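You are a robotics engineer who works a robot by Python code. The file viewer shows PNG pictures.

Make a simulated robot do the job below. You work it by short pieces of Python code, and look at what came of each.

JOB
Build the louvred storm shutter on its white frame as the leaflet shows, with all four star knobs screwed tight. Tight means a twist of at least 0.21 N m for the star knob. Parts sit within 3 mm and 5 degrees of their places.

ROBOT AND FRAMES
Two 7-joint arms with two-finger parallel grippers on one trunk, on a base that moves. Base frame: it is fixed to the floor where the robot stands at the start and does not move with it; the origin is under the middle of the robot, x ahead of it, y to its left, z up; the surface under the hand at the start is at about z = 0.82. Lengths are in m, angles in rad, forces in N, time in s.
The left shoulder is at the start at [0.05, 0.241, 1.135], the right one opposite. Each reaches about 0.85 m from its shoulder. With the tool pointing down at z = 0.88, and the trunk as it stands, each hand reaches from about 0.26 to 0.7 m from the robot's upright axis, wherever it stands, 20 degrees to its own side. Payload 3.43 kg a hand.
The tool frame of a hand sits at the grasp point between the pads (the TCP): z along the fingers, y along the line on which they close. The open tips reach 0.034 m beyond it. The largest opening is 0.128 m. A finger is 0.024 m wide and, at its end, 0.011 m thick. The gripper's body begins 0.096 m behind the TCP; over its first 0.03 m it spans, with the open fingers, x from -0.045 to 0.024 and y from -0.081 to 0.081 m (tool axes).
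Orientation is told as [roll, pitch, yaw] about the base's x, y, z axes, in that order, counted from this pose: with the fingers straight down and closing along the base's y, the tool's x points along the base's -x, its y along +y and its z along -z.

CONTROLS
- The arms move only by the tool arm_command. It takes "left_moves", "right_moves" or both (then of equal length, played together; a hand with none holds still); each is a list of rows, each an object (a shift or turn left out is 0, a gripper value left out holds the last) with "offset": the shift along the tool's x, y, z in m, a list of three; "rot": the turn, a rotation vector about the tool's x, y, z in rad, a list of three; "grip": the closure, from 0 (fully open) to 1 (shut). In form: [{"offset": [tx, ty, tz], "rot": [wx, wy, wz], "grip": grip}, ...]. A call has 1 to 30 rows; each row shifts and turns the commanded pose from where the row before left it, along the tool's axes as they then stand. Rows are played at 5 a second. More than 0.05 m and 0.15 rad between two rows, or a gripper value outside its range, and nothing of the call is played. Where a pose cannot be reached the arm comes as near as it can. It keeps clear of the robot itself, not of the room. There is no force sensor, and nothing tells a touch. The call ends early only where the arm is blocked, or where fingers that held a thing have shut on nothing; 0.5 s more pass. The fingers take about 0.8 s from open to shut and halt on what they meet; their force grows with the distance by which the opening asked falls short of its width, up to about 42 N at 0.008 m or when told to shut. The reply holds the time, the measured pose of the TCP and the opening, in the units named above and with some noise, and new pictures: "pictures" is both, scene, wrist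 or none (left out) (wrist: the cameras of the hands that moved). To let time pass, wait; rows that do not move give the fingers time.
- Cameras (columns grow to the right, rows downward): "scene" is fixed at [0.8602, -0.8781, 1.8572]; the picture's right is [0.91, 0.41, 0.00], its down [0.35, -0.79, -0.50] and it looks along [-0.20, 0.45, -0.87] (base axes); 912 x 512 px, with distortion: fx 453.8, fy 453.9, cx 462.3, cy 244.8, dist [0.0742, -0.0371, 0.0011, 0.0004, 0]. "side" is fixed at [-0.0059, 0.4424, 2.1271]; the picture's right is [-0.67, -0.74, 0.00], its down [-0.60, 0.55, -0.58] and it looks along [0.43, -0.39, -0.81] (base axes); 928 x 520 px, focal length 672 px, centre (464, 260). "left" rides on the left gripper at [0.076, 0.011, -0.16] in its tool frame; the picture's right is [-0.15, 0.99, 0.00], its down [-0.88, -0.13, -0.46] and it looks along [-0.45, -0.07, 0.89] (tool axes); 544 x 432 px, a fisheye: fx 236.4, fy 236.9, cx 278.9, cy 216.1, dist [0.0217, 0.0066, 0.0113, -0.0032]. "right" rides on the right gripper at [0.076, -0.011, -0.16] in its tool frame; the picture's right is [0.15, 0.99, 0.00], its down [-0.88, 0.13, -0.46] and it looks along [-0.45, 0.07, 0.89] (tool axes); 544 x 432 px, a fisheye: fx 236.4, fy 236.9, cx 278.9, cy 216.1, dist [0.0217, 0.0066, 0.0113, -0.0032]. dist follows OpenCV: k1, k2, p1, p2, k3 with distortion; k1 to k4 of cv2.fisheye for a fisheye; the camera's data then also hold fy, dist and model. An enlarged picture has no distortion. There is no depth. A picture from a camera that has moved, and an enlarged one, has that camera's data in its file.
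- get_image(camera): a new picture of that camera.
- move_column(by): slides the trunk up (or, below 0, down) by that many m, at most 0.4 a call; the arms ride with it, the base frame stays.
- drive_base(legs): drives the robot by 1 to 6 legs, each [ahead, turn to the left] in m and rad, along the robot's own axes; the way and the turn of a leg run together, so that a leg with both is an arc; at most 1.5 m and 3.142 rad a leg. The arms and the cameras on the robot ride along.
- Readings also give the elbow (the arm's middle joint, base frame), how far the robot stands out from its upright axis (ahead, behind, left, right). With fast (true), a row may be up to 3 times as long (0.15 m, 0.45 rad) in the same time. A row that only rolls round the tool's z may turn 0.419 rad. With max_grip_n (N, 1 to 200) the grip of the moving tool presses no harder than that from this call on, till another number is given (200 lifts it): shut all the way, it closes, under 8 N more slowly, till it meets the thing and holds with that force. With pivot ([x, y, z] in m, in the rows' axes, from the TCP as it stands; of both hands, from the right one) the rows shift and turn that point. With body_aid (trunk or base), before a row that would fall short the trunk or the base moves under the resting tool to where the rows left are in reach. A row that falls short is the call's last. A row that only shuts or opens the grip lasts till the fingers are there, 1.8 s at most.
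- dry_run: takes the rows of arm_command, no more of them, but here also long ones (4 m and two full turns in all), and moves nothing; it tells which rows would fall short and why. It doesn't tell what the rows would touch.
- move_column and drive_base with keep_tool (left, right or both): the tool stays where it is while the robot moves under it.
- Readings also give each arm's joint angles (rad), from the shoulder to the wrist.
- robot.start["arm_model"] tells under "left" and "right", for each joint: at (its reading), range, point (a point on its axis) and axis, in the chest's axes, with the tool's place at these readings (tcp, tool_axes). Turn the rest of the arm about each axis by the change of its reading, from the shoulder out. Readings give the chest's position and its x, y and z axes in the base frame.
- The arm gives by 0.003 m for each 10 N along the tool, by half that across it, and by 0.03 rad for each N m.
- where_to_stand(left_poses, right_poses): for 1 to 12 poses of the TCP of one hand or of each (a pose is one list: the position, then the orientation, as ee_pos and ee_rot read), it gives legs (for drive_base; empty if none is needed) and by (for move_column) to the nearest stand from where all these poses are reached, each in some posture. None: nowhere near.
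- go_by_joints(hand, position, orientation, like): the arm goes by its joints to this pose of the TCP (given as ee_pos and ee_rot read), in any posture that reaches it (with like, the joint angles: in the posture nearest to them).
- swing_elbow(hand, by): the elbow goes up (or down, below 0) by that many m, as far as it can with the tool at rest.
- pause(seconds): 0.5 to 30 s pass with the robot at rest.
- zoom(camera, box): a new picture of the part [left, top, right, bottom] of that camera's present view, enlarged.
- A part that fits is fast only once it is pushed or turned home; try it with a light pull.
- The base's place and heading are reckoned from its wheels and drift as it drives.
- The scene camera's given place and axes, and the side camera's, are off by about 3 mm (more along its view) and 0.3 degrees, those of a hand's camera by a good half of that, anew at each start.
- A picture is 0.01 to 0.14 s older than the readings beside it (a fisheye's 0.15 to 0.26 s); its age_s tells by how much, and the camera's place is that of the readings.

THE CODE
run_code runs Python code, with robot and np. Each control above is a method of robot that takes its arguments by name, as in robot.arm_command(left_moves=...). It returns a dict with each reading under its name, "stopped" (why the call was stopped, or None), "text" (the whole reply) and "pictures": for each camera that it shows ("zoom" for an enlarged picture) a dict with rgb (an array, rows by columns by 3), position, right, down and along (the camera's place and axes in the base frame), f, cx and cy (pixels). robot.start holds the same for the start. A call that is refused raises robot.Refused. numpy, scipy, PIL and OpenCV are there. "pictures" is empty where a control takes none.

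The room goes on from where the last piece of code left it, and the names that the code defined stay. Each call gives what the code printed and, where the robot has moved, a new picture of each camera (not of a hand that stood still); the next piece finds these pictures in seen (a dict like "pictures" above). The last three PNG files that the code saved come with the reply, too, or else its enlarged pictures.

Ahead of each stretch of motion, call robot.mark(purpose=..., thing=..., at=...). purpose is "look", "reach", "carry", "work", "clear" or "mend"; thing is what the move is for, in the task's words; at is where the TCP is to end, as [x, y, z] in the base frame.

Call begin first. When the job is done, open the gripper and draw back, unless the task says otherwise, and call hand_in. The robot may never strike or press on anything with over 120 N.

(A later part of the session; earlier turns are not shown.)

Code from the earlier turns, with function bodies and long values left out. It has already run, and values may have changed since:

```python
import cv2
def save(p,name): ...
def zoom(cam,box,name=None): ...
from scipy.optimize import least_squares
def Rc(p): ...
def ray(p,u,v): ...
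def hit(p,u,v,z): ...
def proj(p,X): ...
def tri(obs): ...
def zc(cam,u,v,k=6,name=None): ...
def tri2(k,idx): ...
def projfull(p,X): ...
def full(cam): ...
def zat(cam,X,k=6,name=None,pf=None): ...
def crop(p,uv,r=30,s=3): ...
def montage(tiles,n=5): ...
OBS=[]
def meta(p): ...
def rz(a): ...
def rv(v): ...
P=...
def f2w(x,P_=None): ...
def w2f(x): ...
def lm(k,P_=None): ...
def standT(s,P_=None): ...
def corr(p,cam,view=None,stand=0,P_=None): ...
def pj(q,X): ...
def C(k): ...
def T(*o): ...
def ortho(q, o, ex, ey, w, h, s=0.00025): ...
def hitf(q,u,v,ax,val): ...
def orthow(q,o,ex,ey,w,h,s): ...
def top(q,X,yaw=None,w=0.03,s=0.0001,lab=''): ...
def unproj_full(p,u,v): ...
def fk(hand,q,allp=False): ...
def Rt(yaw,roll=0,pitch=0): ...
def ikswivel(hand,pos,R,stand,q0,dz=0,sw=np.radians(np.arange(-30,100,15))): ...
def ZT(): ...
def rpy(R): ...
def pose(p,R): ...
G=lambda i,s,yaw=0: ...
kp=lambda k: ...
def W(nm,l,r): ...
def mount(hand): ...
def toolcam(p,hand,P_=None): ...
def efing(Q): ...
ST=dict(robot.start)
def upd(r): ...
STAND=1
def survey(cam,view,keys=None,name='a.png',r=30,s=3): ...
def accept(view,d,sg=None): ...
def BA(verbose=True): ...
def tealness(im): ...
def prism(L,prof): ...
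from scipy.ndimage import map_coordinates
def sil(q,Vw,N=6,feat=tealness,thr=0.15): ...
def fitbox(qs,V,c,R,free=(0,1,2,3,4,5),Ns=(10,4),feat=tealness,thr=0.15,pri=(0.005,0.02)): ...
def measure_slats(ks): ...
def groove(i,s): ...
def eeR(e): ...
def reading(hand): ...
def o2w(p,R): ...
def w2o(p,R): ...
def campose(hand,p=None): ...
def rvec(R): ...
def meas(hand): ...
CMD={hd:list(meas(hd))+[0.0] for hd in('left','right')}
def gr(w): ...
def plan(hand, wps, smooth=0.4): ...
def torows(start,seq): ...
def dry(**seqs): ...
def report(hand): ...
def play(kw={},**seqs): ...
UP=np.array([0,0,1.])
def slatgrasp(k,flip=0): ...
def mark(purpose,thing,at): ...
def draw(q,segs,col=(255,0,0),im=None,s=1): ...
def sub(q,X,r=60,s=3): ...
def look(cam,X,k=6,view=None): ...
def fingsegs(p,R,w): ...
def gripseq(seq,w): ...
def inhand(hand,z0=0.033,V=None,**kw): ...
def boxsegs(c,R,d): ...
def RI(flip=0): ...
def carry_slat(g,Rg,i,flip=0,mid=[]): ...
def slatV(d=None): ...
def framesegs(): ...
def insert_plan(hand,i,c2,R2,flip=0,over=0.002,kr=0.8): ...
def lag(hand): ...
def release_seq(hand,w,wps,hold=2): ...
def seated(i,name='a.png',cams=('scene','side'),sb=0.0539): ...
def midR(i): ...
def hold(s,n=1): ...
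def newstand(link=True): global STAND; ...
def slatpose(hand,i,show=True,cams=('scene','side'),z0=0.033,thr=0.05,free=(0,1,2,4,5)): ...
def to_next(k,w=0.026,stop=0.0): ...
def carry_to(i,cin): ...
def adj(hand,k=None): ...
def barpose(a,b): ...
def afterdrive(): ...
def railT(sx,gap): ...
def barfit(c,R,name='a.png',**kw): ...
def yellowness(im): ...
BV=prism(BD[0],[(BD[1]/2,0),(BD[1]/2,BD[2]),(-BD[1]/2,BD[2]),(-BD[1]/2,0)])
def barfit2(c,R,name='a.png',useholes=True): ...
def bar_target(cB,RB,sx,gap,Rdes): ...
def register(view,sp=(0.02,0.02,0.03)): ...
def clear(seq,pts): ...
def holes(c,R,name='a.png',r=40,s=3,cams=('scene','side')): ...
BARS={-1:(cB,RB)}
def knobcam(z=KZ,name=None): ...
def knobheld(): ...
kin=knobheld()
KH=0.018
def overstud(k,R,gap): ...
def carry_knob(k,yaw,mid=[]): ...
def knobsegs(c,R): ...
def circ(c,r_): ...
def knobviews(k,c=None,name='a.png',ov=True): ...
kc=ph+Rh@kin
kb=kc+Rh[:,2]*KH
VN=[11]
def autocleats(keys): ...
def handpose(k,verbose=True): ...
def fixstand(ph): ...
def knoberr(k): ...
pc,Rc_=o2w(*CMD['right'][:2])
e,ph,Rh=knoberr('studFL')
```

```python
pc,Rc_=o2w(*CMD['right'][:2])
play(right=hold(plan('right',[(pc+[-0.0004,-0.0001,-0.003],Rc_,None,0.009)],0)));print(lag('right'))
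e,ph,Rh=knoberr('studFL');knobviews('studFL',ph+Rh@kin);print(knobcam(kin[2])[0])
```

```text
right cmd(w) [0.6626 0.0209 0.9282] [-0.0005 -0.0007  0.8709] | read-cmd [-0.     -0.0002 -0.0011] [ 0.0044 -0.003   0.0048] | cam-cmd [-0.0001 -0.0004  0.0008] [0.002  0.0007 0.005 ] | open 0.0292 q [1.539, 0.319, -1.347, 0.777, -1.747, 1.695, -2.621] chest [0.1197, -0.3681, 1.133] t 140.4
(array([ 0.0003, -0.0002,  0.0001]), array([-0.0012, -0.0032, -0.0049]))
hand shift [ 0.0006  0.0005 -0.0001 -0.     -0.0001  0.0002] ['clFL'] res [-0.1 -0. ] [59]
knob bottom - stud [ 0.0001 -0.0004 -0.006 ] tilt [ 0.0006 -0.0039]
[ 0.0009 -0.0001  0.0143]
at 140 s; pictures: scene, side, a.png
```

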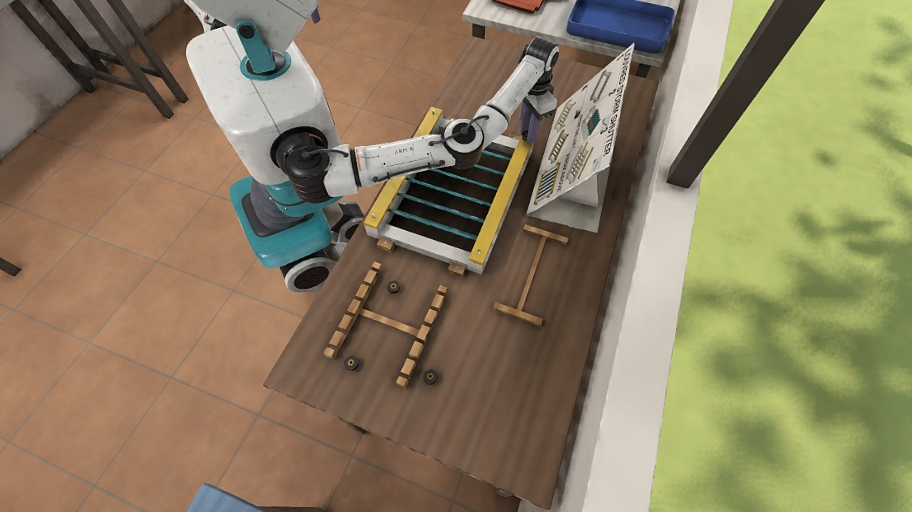

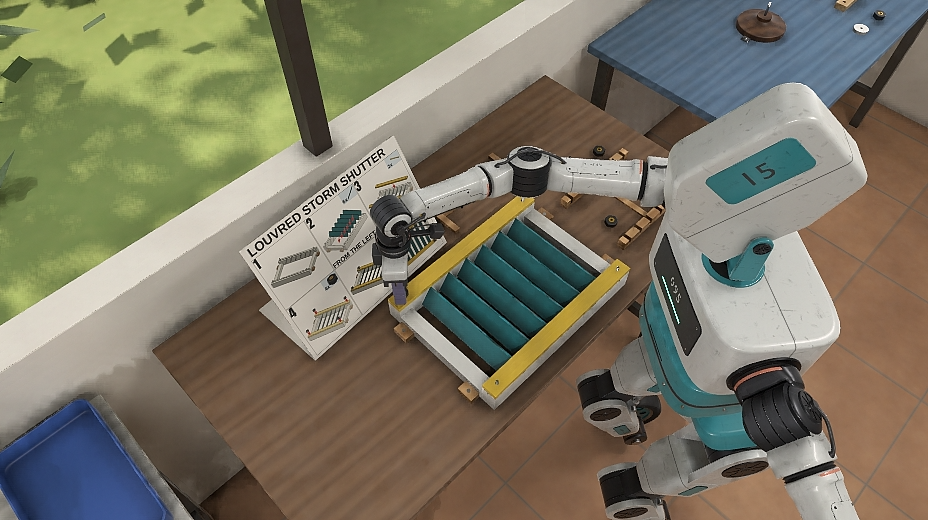

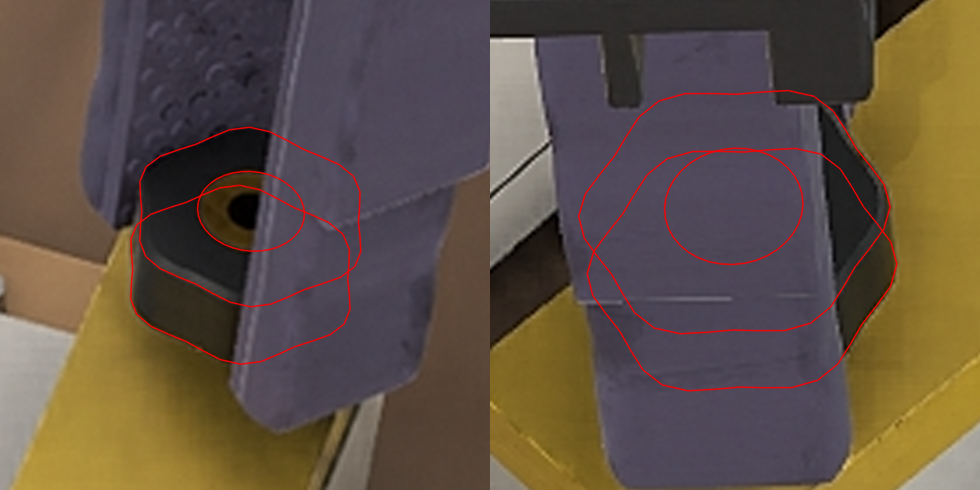

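```python
pc,Rc_=o2w(*CMD['right'][:2])
play(right=hold(plan('right',[(pc+[0,0.0002,-0.004],Rc_,None,0.009)],0)));print(lag('right'))
e,ph,Rh=knoberr('studFL');knobviews('studFL',ph+Rh@kin);print(knobcam(kin[2])[0])
```

```text
right cmd(w) [0.6626 0.0211 0.9242] [-0.0005 -0.0007  0.8709] | read-cmd [-0.0004  0.0008  0.0019] [ 0.0064 -0.002   0.0048] | cam-cmd [-0.0004 -0.0006  0.003 ] [ 0.0042 -0.0028  0.0047] | open 0.0291 q [1.536, 0.319, -1.347, 0.777, -1.749, 1.689, -2.621] chest [0.1195, -0.3682, 1.1331] t 141.3
(array([ 0.0002,  0.0004, -0.0025]), array([-0.0015, -0.0057, -0.0048]))
hand shift [ 0.0008 -0.     -0.0002  0.     -0.0001 -0.0007] ['clFL'] res [-0.2  0. ] [63]
knob bottom - stud [ 0.     -0.0002 -0.0076] tilt [ 0.0009 -0.0064]
[ 0.0009 -0.0001  0.0143]
at 141 s; pictures: scene, side, a.png
```

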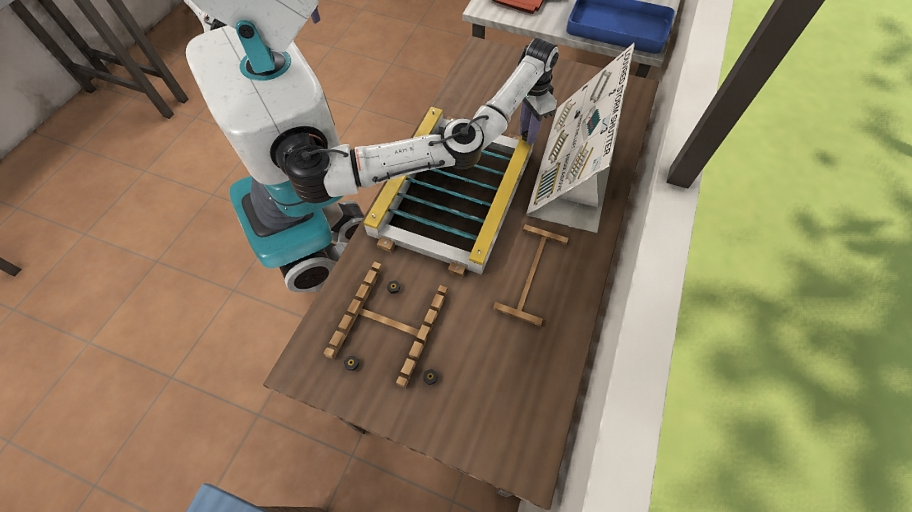

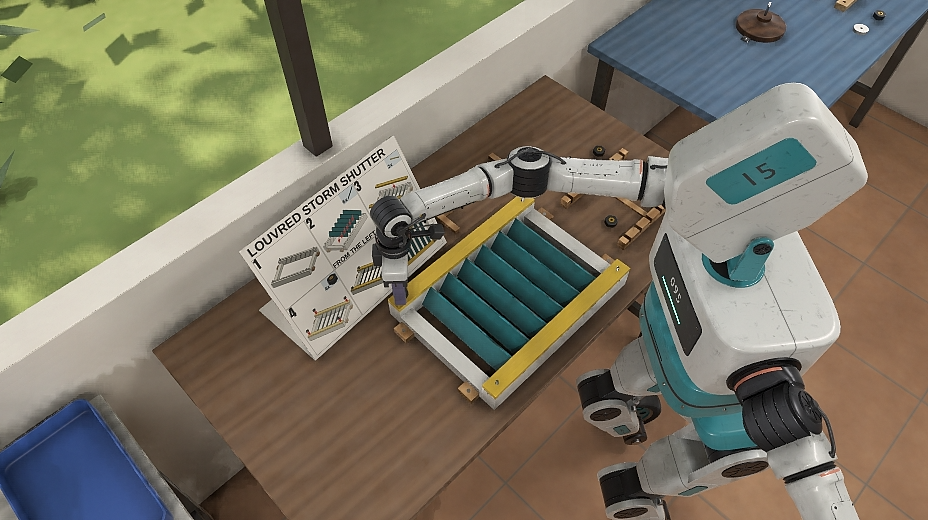

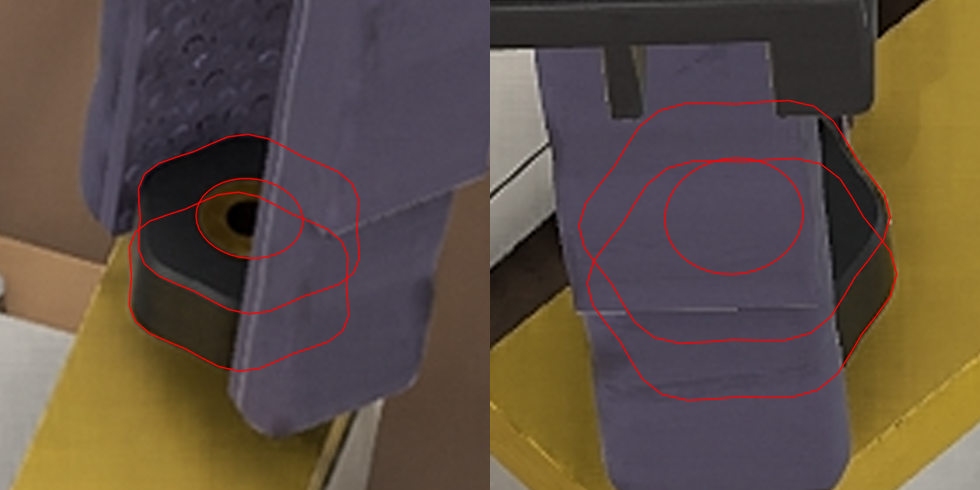

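```python
def roll(a,piv=None,step=0.41,pre=[],post=[],**kw):
    n=int(np.ceil(abs(a)/step));rows=pre+[{'rot':[0,0,a/n]} for _ in range(n)]+post
    if piv is not None: kw['pivot']=[float(piv[0]),float(piv[1]),0.0]
    r=upd(robot.arm_command(right_moves=rows,**kw))
    p,R,g_=CMD['right'];pv=np.array(kw.get('pivot',[0,0,0.]))
    for row in rows:
        R2=R@rv(row.get('rot',[0,0,0]));p=p+R@pv+R@np.array(row.get('offset',[0,0,0.]))-R2@pv;R=R2;g_=row.get('grip',g_)
    CMD['right']=[p,R,g_]
    if r['stopped'] or 'short' in r['text']: print(r['text'])
    l=lag('right');print('t',ST['time'],'lag',l[0],l[1],'open',ST['right_opening'],'j7',ST['right_joint angles'][6],'z',round(o2w(*meas('right'))[0][2],4))
    return r
roll(np.pi,kin,post=[{}])
e,ph,Rh=knoberr('studFL');knobviews('studFL',ph+Rh@kin);print(knobcam(kin[2],'b.png')[0])
```

```text
t 143.3 lag [ 0.     -0.0003 -0.0011] [-0.0001 -0.0015 -0.0038] open 0.0291 j7 0.506 z 0.9253
hand shift [-0.0005 -0.001  -0.0002 -0.0006  0.0001  0.0069] ['clFL'] res [0.9 1.8] [23]
knob bottom - stud [-0.0013 -0.0014 -0.009 ] tilt [ 0.0009 -0.0014]
[ 0.0009 -0.0001  0.0143]
at 143 s; pictures: scene, right, side, a.png, b.png
```

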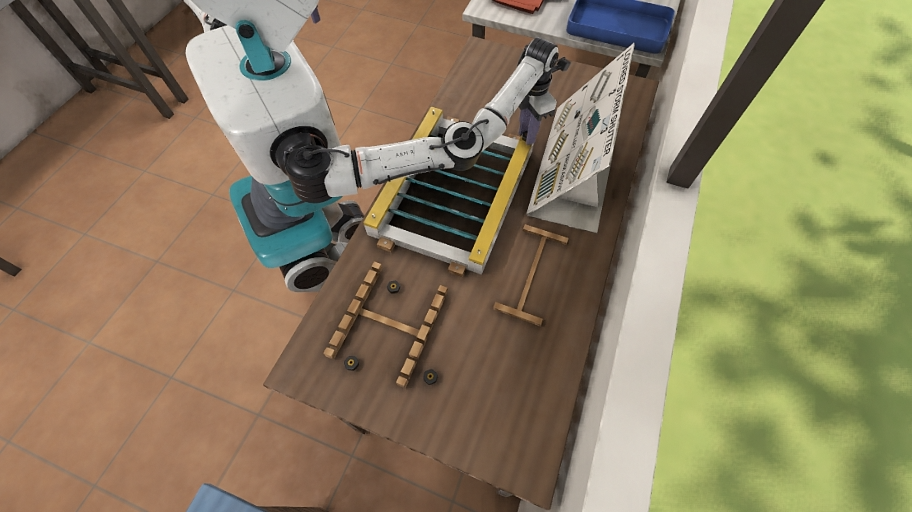

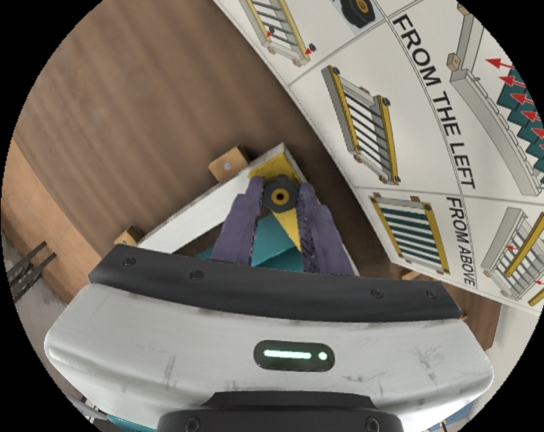

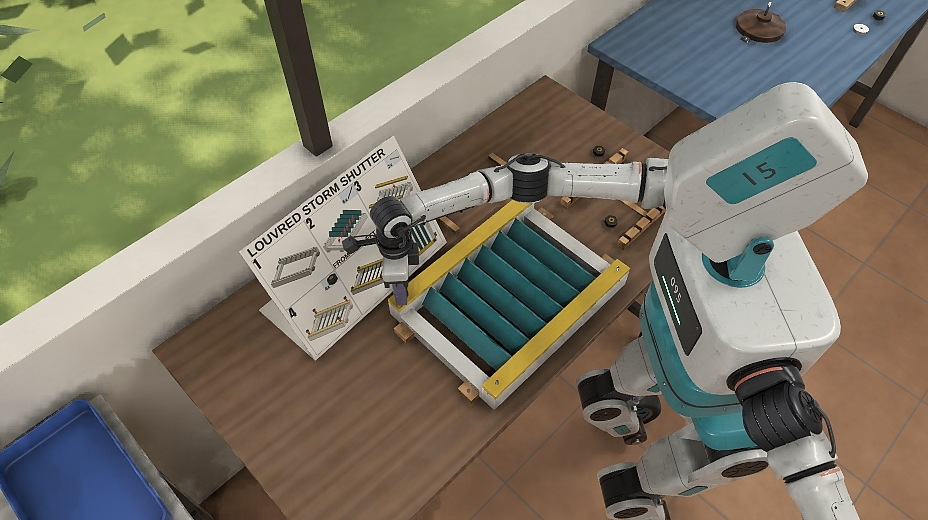

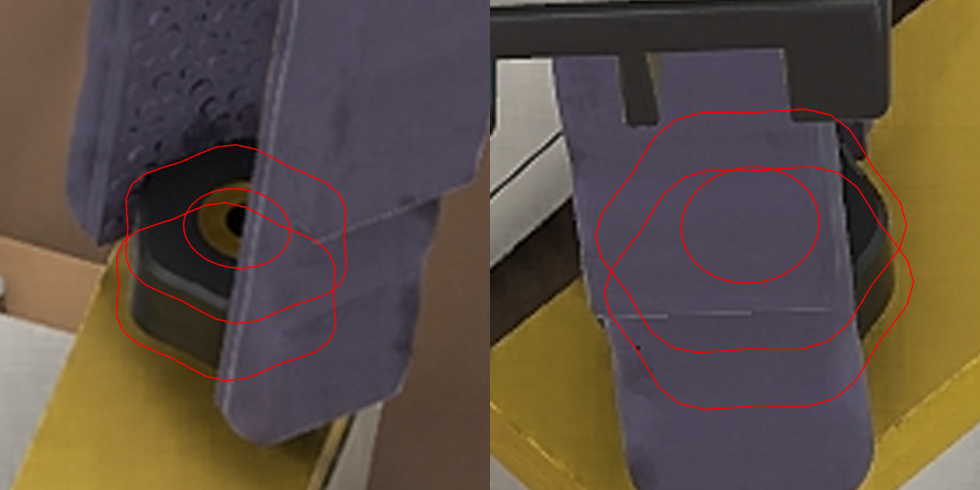

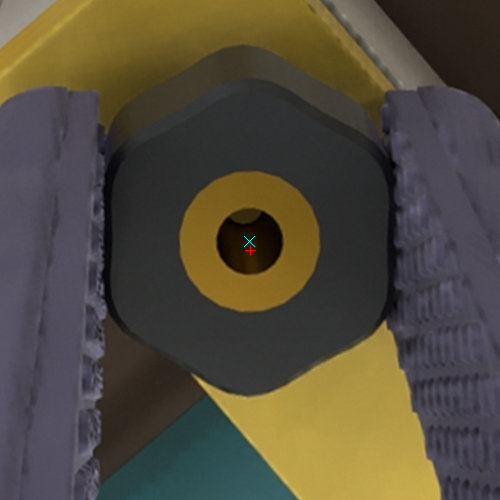

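```python
GA=[]
def gauge(z=None):
    z=kin[2] if z is None else z
    o,im=knobcam(z)
    if o is None: return im
    u,v=250+o[1]*1e4,250-o[0]*1e4
    t=crop({'rgb':im},np.array([u,v]),40,4);t=np.clip(t.astype(float)*1.8,0,255).astype(np.uint8)
    for mm in range(-3,4): cv2.line(t,(0,160+40*mm),(12 if mm else 30,160+40*mm),(255,0,0),1)
    print('knob in hand',o,'ring %.5f'%o[2])
    return np.vstack([t,cv2.resize(im,(320,320),interpolation=cv2.INTER_AREA)])
GA.append(gauge())
roll(2.25,kin,post=[{}]);GA.append(gauge())
def regrip(off=(0,0,0),back=5.236):
    roll(-back,pre=[{'grip':gr(0.043)},{'offset':[float(x) for x in off]}],post=[{'grip':1.0}])
regrip([kin[0],kin[1],0.0005]);kin[:2]=0;GA.append(gauge(0.0195))
save(np.hstack(GA),'a.png')
```

```text
knob in hand [ 0.0009 -0.0001  0.0143] ring 0.01428
t 145.1 lag [-0.0008 -0.0012 -0.0012] [-0.0035 -0.0004  0.0008] open 0.0291 j7 2.737 z 0.9254
knob in hand [ 0.0009 -0.      0.0143] ring 0.01426
t 150.5 lag [ 0.0007 -0.0002 -0.0003] [-0.0021 -0.0022 -0.0046] open 0.0303 j7 -2.466 z 0.924
knob in hand [-0.0001 -0.      0.0143] ring 0.01432
at 151 s; pictures: scene, right, side, a.png
```

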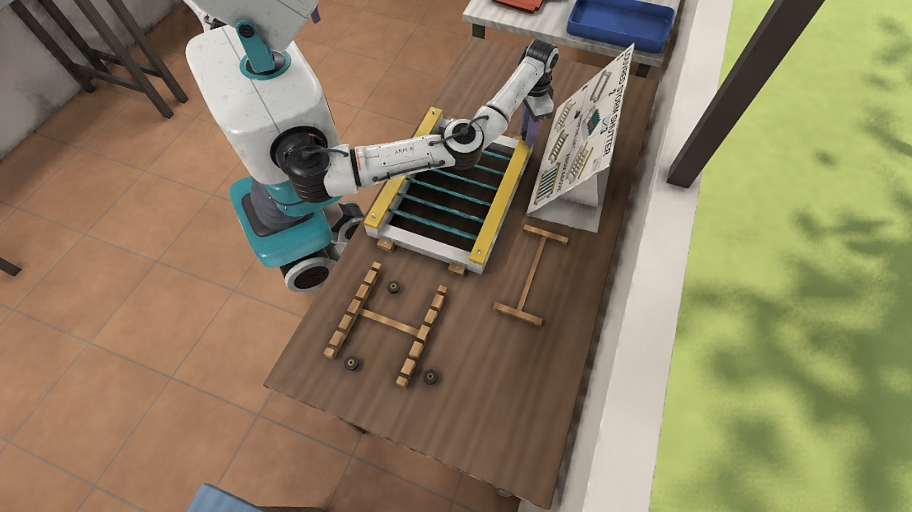

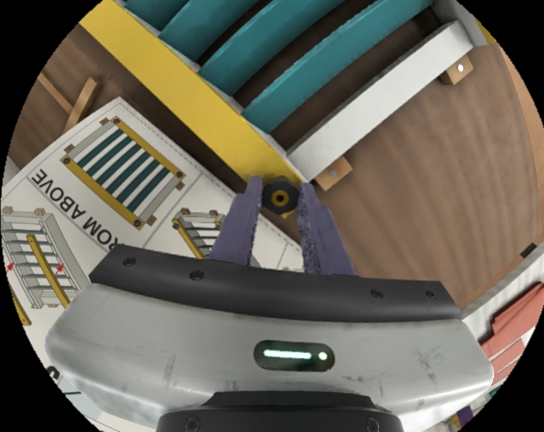

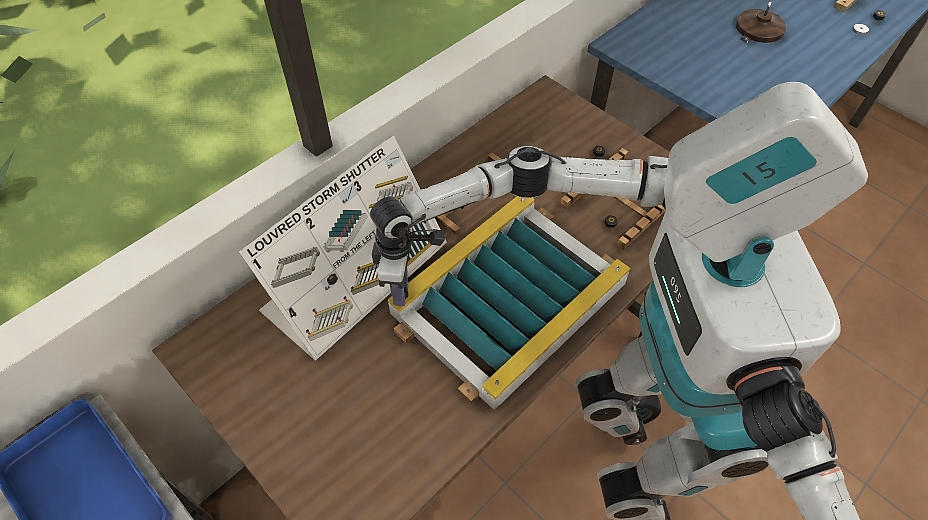

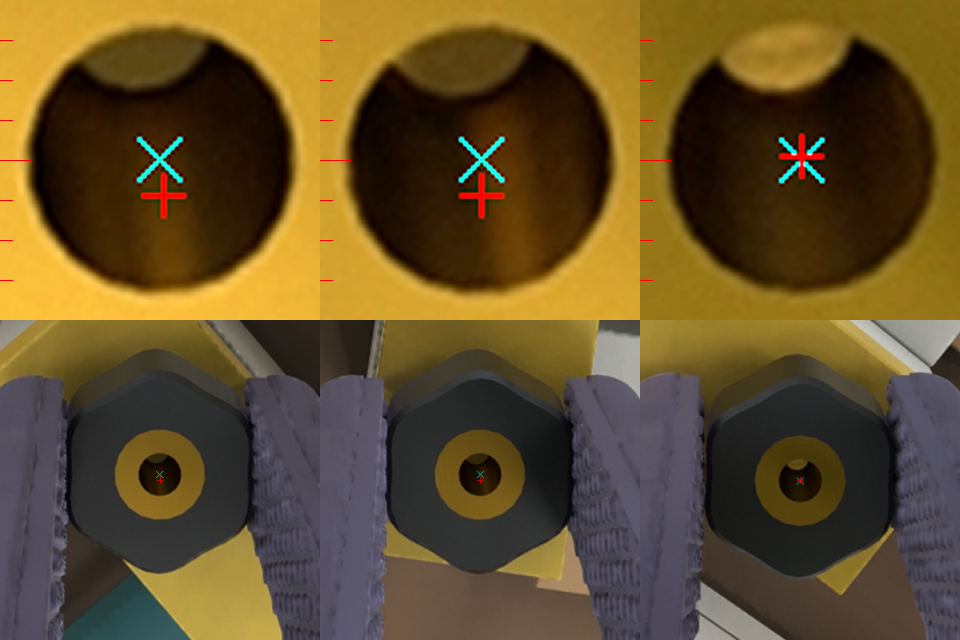

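```python
def stroke(a=5.236,dz=0.001):
    roll(a-0.1,pre=[{'offset':[0,0,dz],'rot':[0,0,0.1]}],post=[{}])
kin[2]=0.0195
stroke();GA.append(gauge())
save(np.hstack(GA[-3:]),'a.png')
```

```text
t 153.7 lag [-0.0008 -0.0001 -0.0008] [ 0.0011 -0.005   0.0005] open 0.0303 j7 2.752 z 0.9235
knob in hand [-0.0001 -0.      0.0143] ring 0.01429
at 154 s; pictures: scene, right, side, a.png
```

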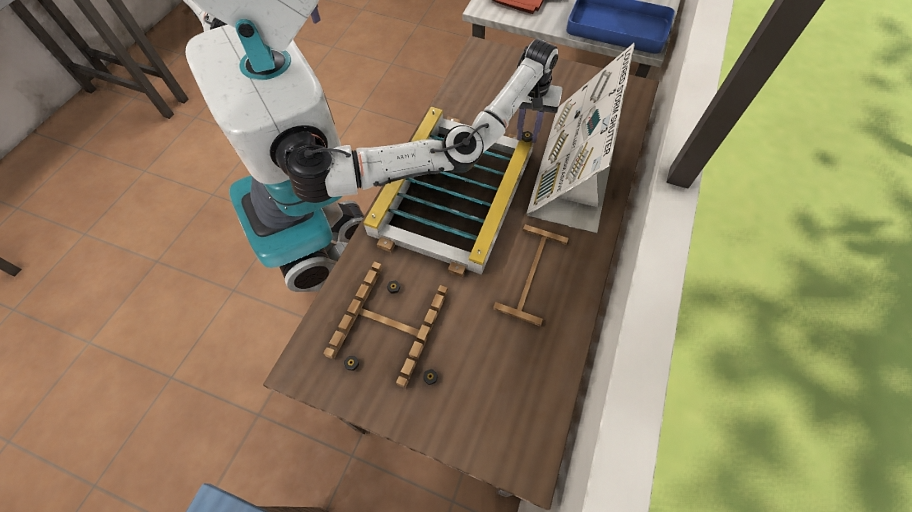

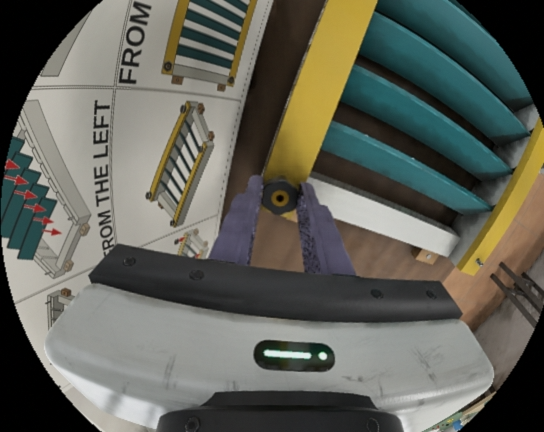

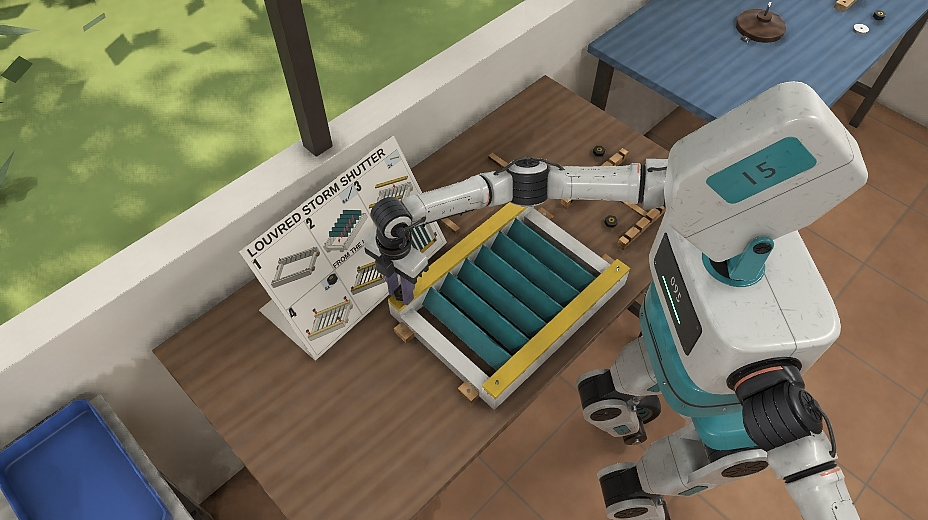

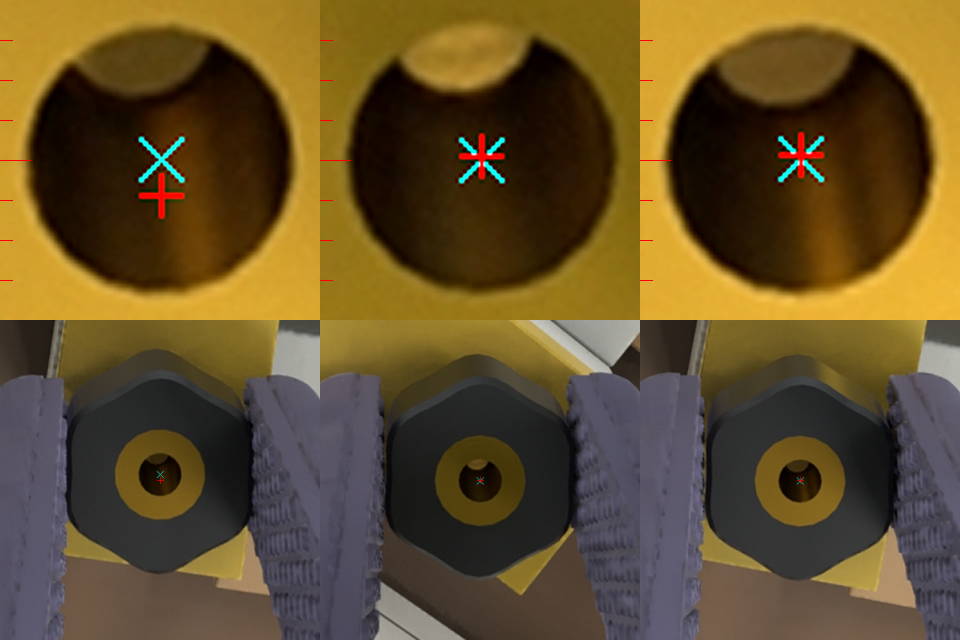

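```python
for i in range(2):
    regrip([0,0,0]);stroke(dz=0.0008);GA.append(gauge())
save(np.hstack(GA[-3:]),'a.png')
def ringpos(k,name=None):
    X=lm(k)+UP*0.007;ob=[];tl=[]
    for cam in('scene','side'):
        q=look(cam,X);im=orthow(q,X+[-0.02,0.02,0],np.array([1.,0,0]),np.array([0,-1.,0]),0.04,0.04,0.0001);f=im.astype(np.float32);tl.append(im)
        m=((f[...,0]-f[...,2])/(f[...,0]+f[...,2]+8)>0.2);nl,lab,stt,cen=cv2.connectedComponentsWithStats(m.astype(np.uint8))
        for j in range(1,nl):
            x,y,ww,hh,a=stt[j]
            if 125<ww<165 and 125<hh<165:
                cnt=max(cv2.findContours((lab==j).astype(np.uint8),cv2.RETR_EXTERNAL,cv2.CHAIN_APPROX_NONE)[0],key=len);M=cv2.moments(cnt)
                Y=X+[-0.02+M['m10']/M['m00']*1e-4,0.02-M['m01']/M['m00']*1e-4,0];o=q['position'];d=Y-o;t=(X-o)[:2]@d[:2]/(d[:2]@d[:2]);W_=o+t*d
                print(cam,'knob top above bar %.4f'%(W_[2]-0.8834),'off axis',(W_-X)[:2])
    if name: save(np.hstack(tl),name)
ringpos('studFL','b.png');print(P['zk']-P['zb']+0.012)
```

```text
t 159.2 lag [-0.0002  0.0001 -0.001 ] [-0.0035 -0.0006 -0.0054] open 0.0294 j7 -2.464 z 0.9237
t 162.4 lag [-0.0002 -0.0002  0.0001] [0.0001 0.0047 0.003 ] open 0.0293 j7 2.744 z 0.9218
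knob in hand [-0.0005  0.      0.0143] ring 0.01433
t 168.2 lag [-0.0012 -0.0003 -0.0003] [ 0.0013 -0.0002  0.0003] open 0.0287 j7 -2.463 z 0.9222
t 171.6 lag [-0.0016 -0.0001 -0.0006] [ 0.0039 -0.0015  0.0038] open 0.0286 j7 2.752 z 0.9217
knob in hand [ 0.0002 -0.      0.0143] ring 0.01430
scene knob top above bar 0.0186 off axis [0.0001 0.    ]
side knob top above bar 0.0188 off axis [0.0012 0.002 ]
[0.0184]
at 172 s; pictures: scene, side, a.png, b.png
```

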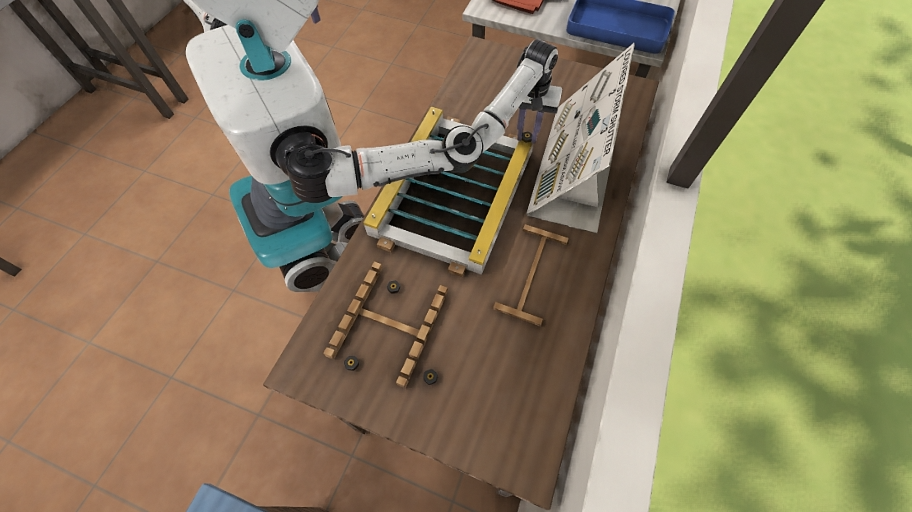

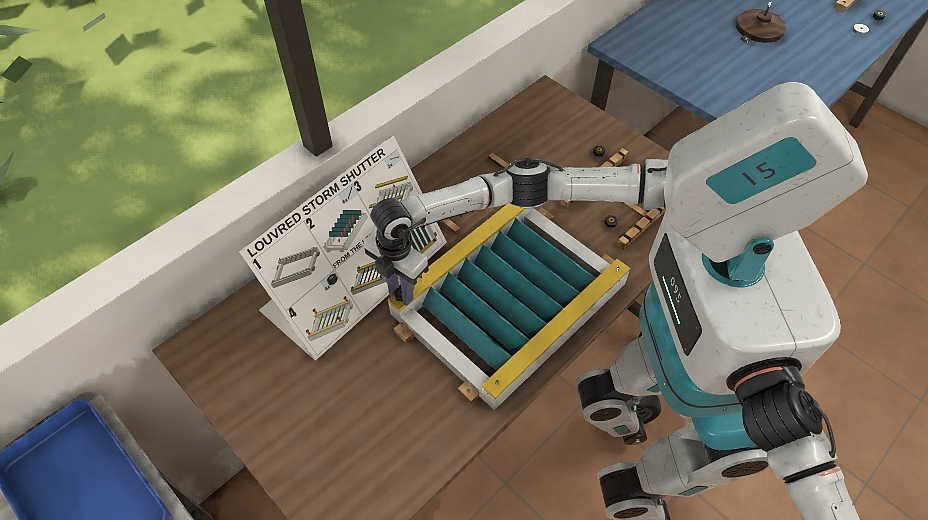

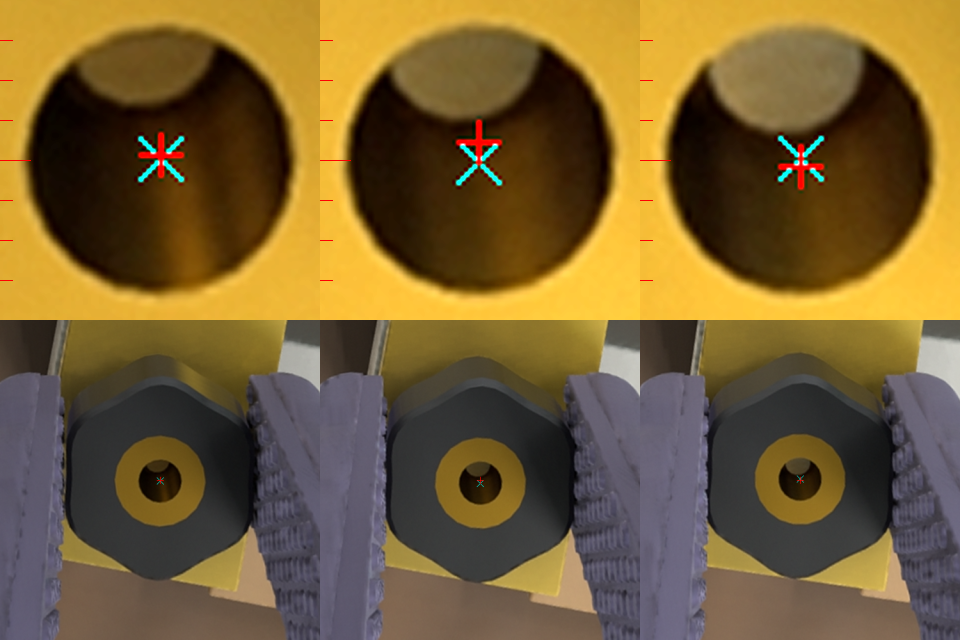

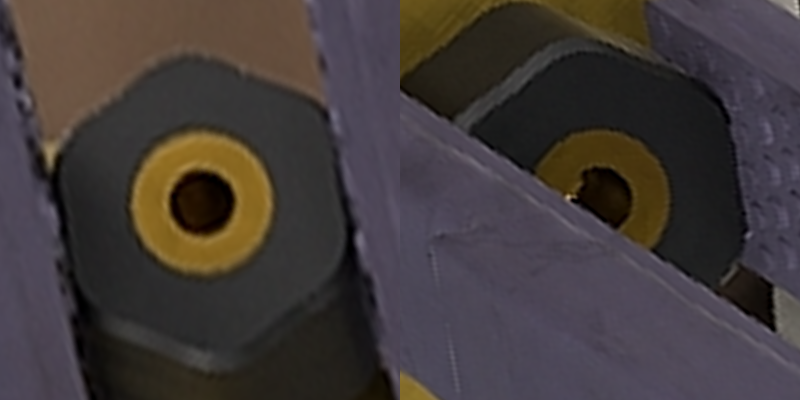

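```python
def kprofile(z=None):
    o,im=knobcam(kin[2] if z is None else z)
    u,v=(250+o[1]*1e4,250-o[0]*1e4) if o is not None else (250,250)
    f=cv2.GaussianBlur(im.astype(np.float32),(0,0),1.2);gm=np.sqrt(sum(cv2.Sobel(f[...,k],-1,1,0)**2+cv2.Sobel(f[...,k],-1,0,1)**2 for k in range(3)))**0.5
    th=np.radians(np.arange(-42,43,2.));best=[]
    for ph_ in np.arange(-30,30,0.5):
        d=np.abs((np.degrees(th)-ph_+30)%60-30);rr=np.interp(d,[0,4,8,12,16,20,25,30],[159.5,158.5,155,150.5,146,142.5,140,139.5])
        best.append(max(map_coordinates(gm,[v+(rr+dr)*np.cos(th),u+(rr+dr)*np.sin(th)],order=1).mean() for dr in(-3,-1.5,0,1.5)))
    return -30+0.5*int(np.argmax(best)),im
print(kprofile()[0])
regrip([0,0,0.0003]);a0=kprofile()[0];w0=ST['right_opening'];print('angle',a0)
tot=0
while tot<5.2:
    roll(0.35);tot+=0.35;a,im=kprofile();print('  turned',round(tot,2),'knob angle in hand',a)
    if abs(a-a0)>2.5 or lag('right')[1][2]<-0.012 or ST['right_opening']>w0+0.0006: break
save(np.hstack([im,cv2.resize(gauge(),(250,500))]),'a.png')
```

```text
-3.5
t 177.0 lag [-0.0004  0.0008  0.0003] [-0.0046  0.0013 -0.0015] open 0.0302 j7 -2.464 z 0.9205
angle -2.0
t 177.6 lag [-0.      0.0011  0.0007] [-0.0025  0.0004 -0.0063] open 0.0304 j7 -2.117 z 0.9201
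  turned 0.35 knob angle in hand -3.5
t 178.2 lag [-0.0002  0.0009  0.0003] [-0.0025  0.0022 -0.0052] open 0.0304 j7 -1.765 z 0.9205
  turned 0.7 knob angle in hand -2.0
t 178.8 lag [0.0001 0.0003 0.0003] [-0.0028  0.001  -0.0009] open 0.0304 j7 -1.412 z 0.9205
  turned 1.05 knob angle in hand -2.5
t 179.6 lag [0.0003 0.0004 0.0004] [-0.003   0.0011 -0.0018] open 0.0304 j7 -1.061 z 0.9204
  turned 1.4 knob angle in hand -3.5
t 180.2 lag [0.0007 0.0005 0.0007] [-0.0027  0.0015  0.0025] open 0.0304 j7 -0.709 z 0.9201
  turned 1.75 knob angle in hand -3.0
t 180.7 lag [0.0006 0.0001 0.0003] [-0.0005 -0.0008 -0.0013] open 0.0304 j7 -0.367 z 0.9205
  turned 2.1 knob angle in hand -3.5
t 181.3 lag [0.0006 0.0001 0.0004] [-0.002  -0.001   0.0019] open 0.0304 j7 -0.017 z 0.9204
  turned 2.45 knob angle in hand -3.5
t 181.9 lag [ 0.0002 -0.0008  0.0005] [-0.0016 -0.0034 -0.0023] open 0.0304 j7 0.321 z 0.9203
  turned 2.8 knob angle in hand -4.0
t 182.5 lag [-0.0008 -0.0012  0.0006] [-0.0035 -0.0002 -0.0035] open 0.0304 j7 0.674 z 0.9202
  turned 3.15 knob angle in hand -4.0
t 183.1 lag [-0.0002 -0.0002  0.0014] [-0.0036 -0.0026 -0.0044] open 0.0304 j7 1.018 z 0.9194
  turned 3.5 knob angle in hand -4.5
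t 183.7 lag [-0.0003 -0.0009  0.0012] [-0.0044  0.0046 -0.0045] open 0.0304 j7 1.37 z 0.9196
  turned 3.85 knob angle in hand -3.5
t 184.4 lag [-0.0002 -0.0005  0.0011] [-0.0017  0.0005 -0.0087] open 0.0302 j7 1.71 z 0.9197
  turned 4.2 knob angle in hand -3.5
t 185.6 lag [ 0.0014 -0.0005  0.0003] [-0.0013 -0.0012  0.0044] open 0.0288 j7 2.07 z 0.9205
  turned 4.55 knob angle in hand 15.0
knob in hand [-0.0024  0.      0.0144] ring 0.01439
at 186 s; pictures: scene, right, side, a.png
```

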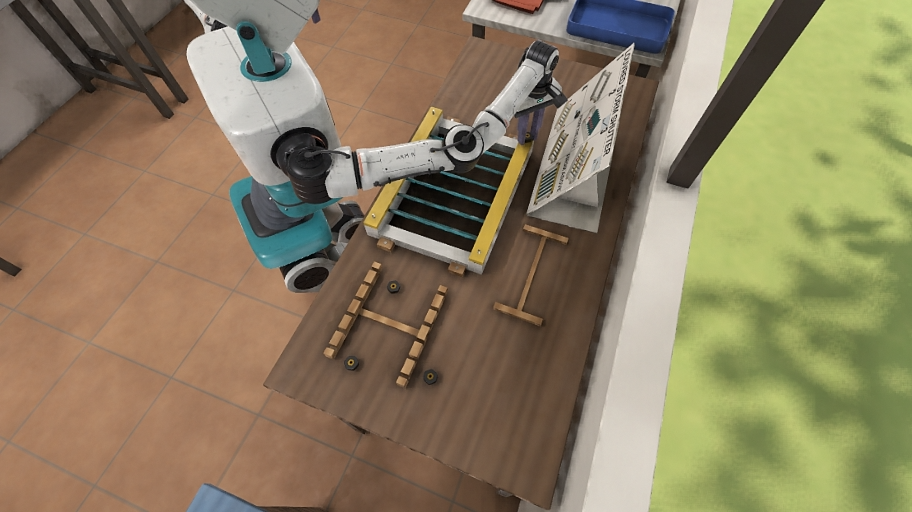

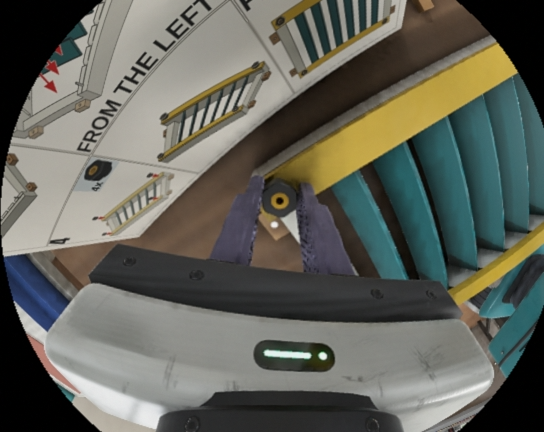

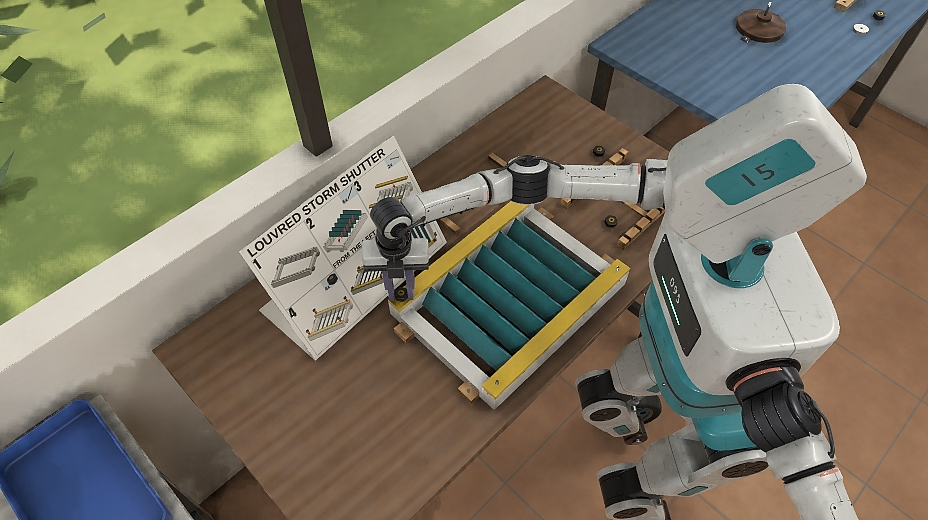

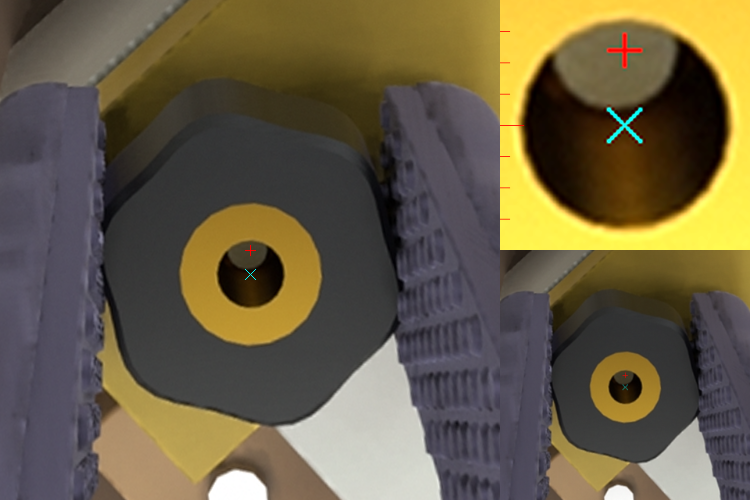

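```python
def yawlag():
    c=CMD['right'];a,Ra=reading('right');b,Rb_=campose('right')
    return np.array([rvec(c[1].T@Ra)[2],rvec(c[1].T@Rb_)[2]])
print(yawlag(),ST['right_joint angles'])
for i in range(3):
    roll(0.018,post=[{}]);print('  ',yawlag(),ST['right_joint angles'],kprofile()[0])
    if yawlag().mean()<-0.016: break
```

```text
[0.0048 0.004 ] [1.47, 0.302, -1.175, 0.773, -1.904, 1.752, 2.07]
t 186.7 lag [ 0.0015 -0.0004  0.0003] [-0.0017  0.0041 -0.0016] open 0.0287 j7 2.086 z 0.9205
   [-0.0022 -0.0009] [1.47, 0.3, -1.176, 0.775, -1.906, 1.754, 2.086] 16.0
t 187.7 lag [ 0.0012 -0.0007  0.0002] [-0.0027 -0.0004 -0.0023] open 0.0289 j7 2.1 z 0.9206
   [-0.0032 -0.0015] [1.47, 0.298, -1.175, 0.77, -1.904, 1.754, 2.1] 17.0
t 188.8 lag [ 0.0011 -0.0008  0.    ] [-0.0043  0.0036 -0.0004] open 0.0288 j7 2.117 z 0.9208
   [-0.0002 -0.0005] [1.471, 0.293, -1.175, 0.763, -1.908, 1.756, 2.117] 18.0
at 189 s; pictures: scene, side, 1124_zoom.png, 1131_zoom.png, 1138_zoom.png
```

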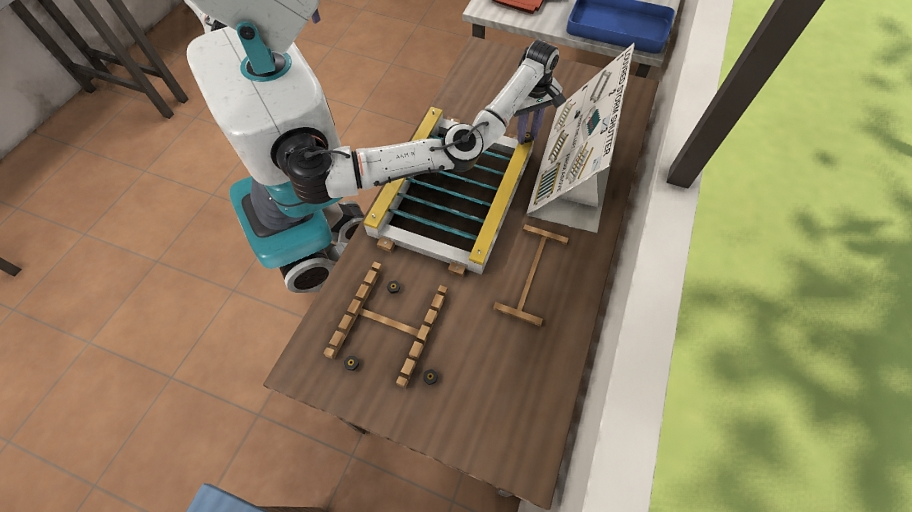

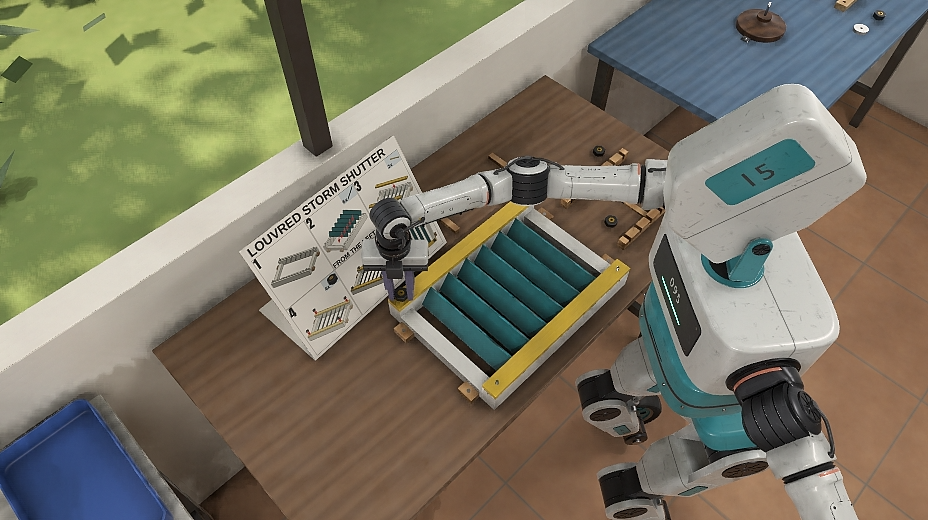

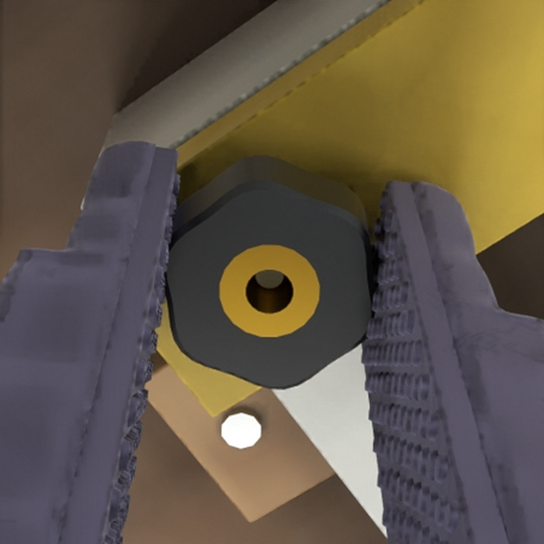

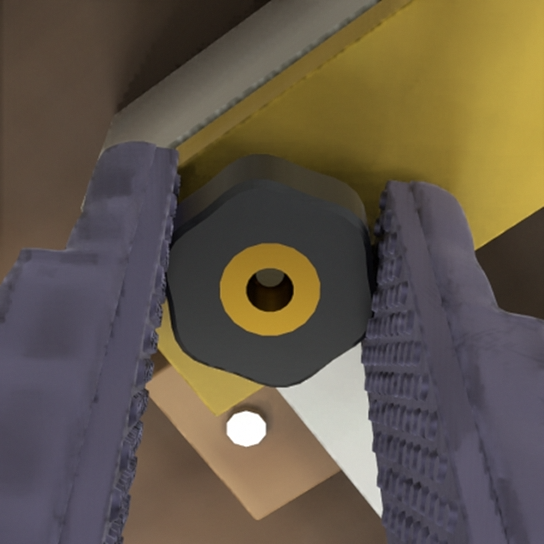

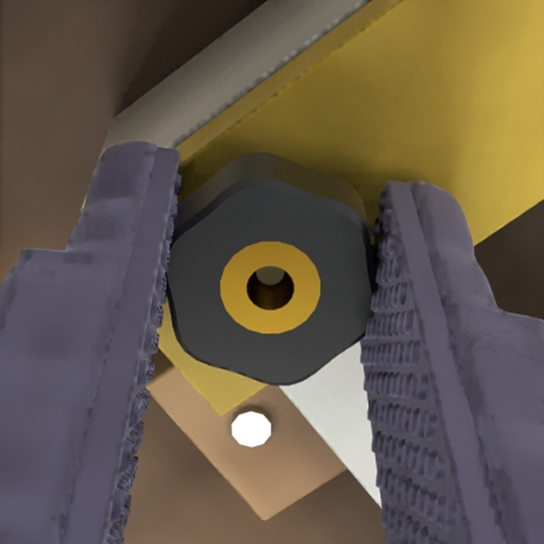

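```python
for i in range(4):
    roll(0.025,pre=[{'grip':1.0}] if i==0 else [],max_grip_n=38);print('  ',yawlag(),ST['right_joint angles'],kprofile()[0])
    if yawlag().mean()<-0.015: break
save(kprofile()[1],'a.png')
```

```text
t 189.5 lag [ 0.0001 -0.0005  0.0004] [ 0.0018  0.0044 -0.0054] open 0.0277 j7 2.147 z 0.9204
   [-0.0042 -0.0065] [1.47, 0.3, -1.175, 0.778, -1.909, 1.754, 2.147] 18.5
t 189.8 lag [ 0.0007 -0.      0.0001] [ 0.0018  0.0043 -0.0128] open 0.0277 j7 2.161 z 0.9207
   [-0.0132 -0.0123] [1.47, 0.298, -1.173, 0.775, -1.911, 1.754, 2.161] 19.5
t 190.3 lag [0.0002 0.0003 0.0001] [ 0.0012  0.0053 -0.0131] open 0.0279 j7 2.187 z 0.9207
   [-0.0142 -0.0121] [1.468, 0.298, -1.173, 0.777, -1.911, 1.754, 2.187] 19.5
t 191.2 lag [ 0.0004 -0.0001  0.0001] [ 0.0016  0.0061 -0.0046] open 0.0279 j7 2.22 z 0.9207
   [-0.0042 -0.005 ] [1.468, 0.298, -1.171, 0.777, -1.913, 1.756, 2.22] 20.5
at 191 s; pictures: scene, right, side, a.png
```

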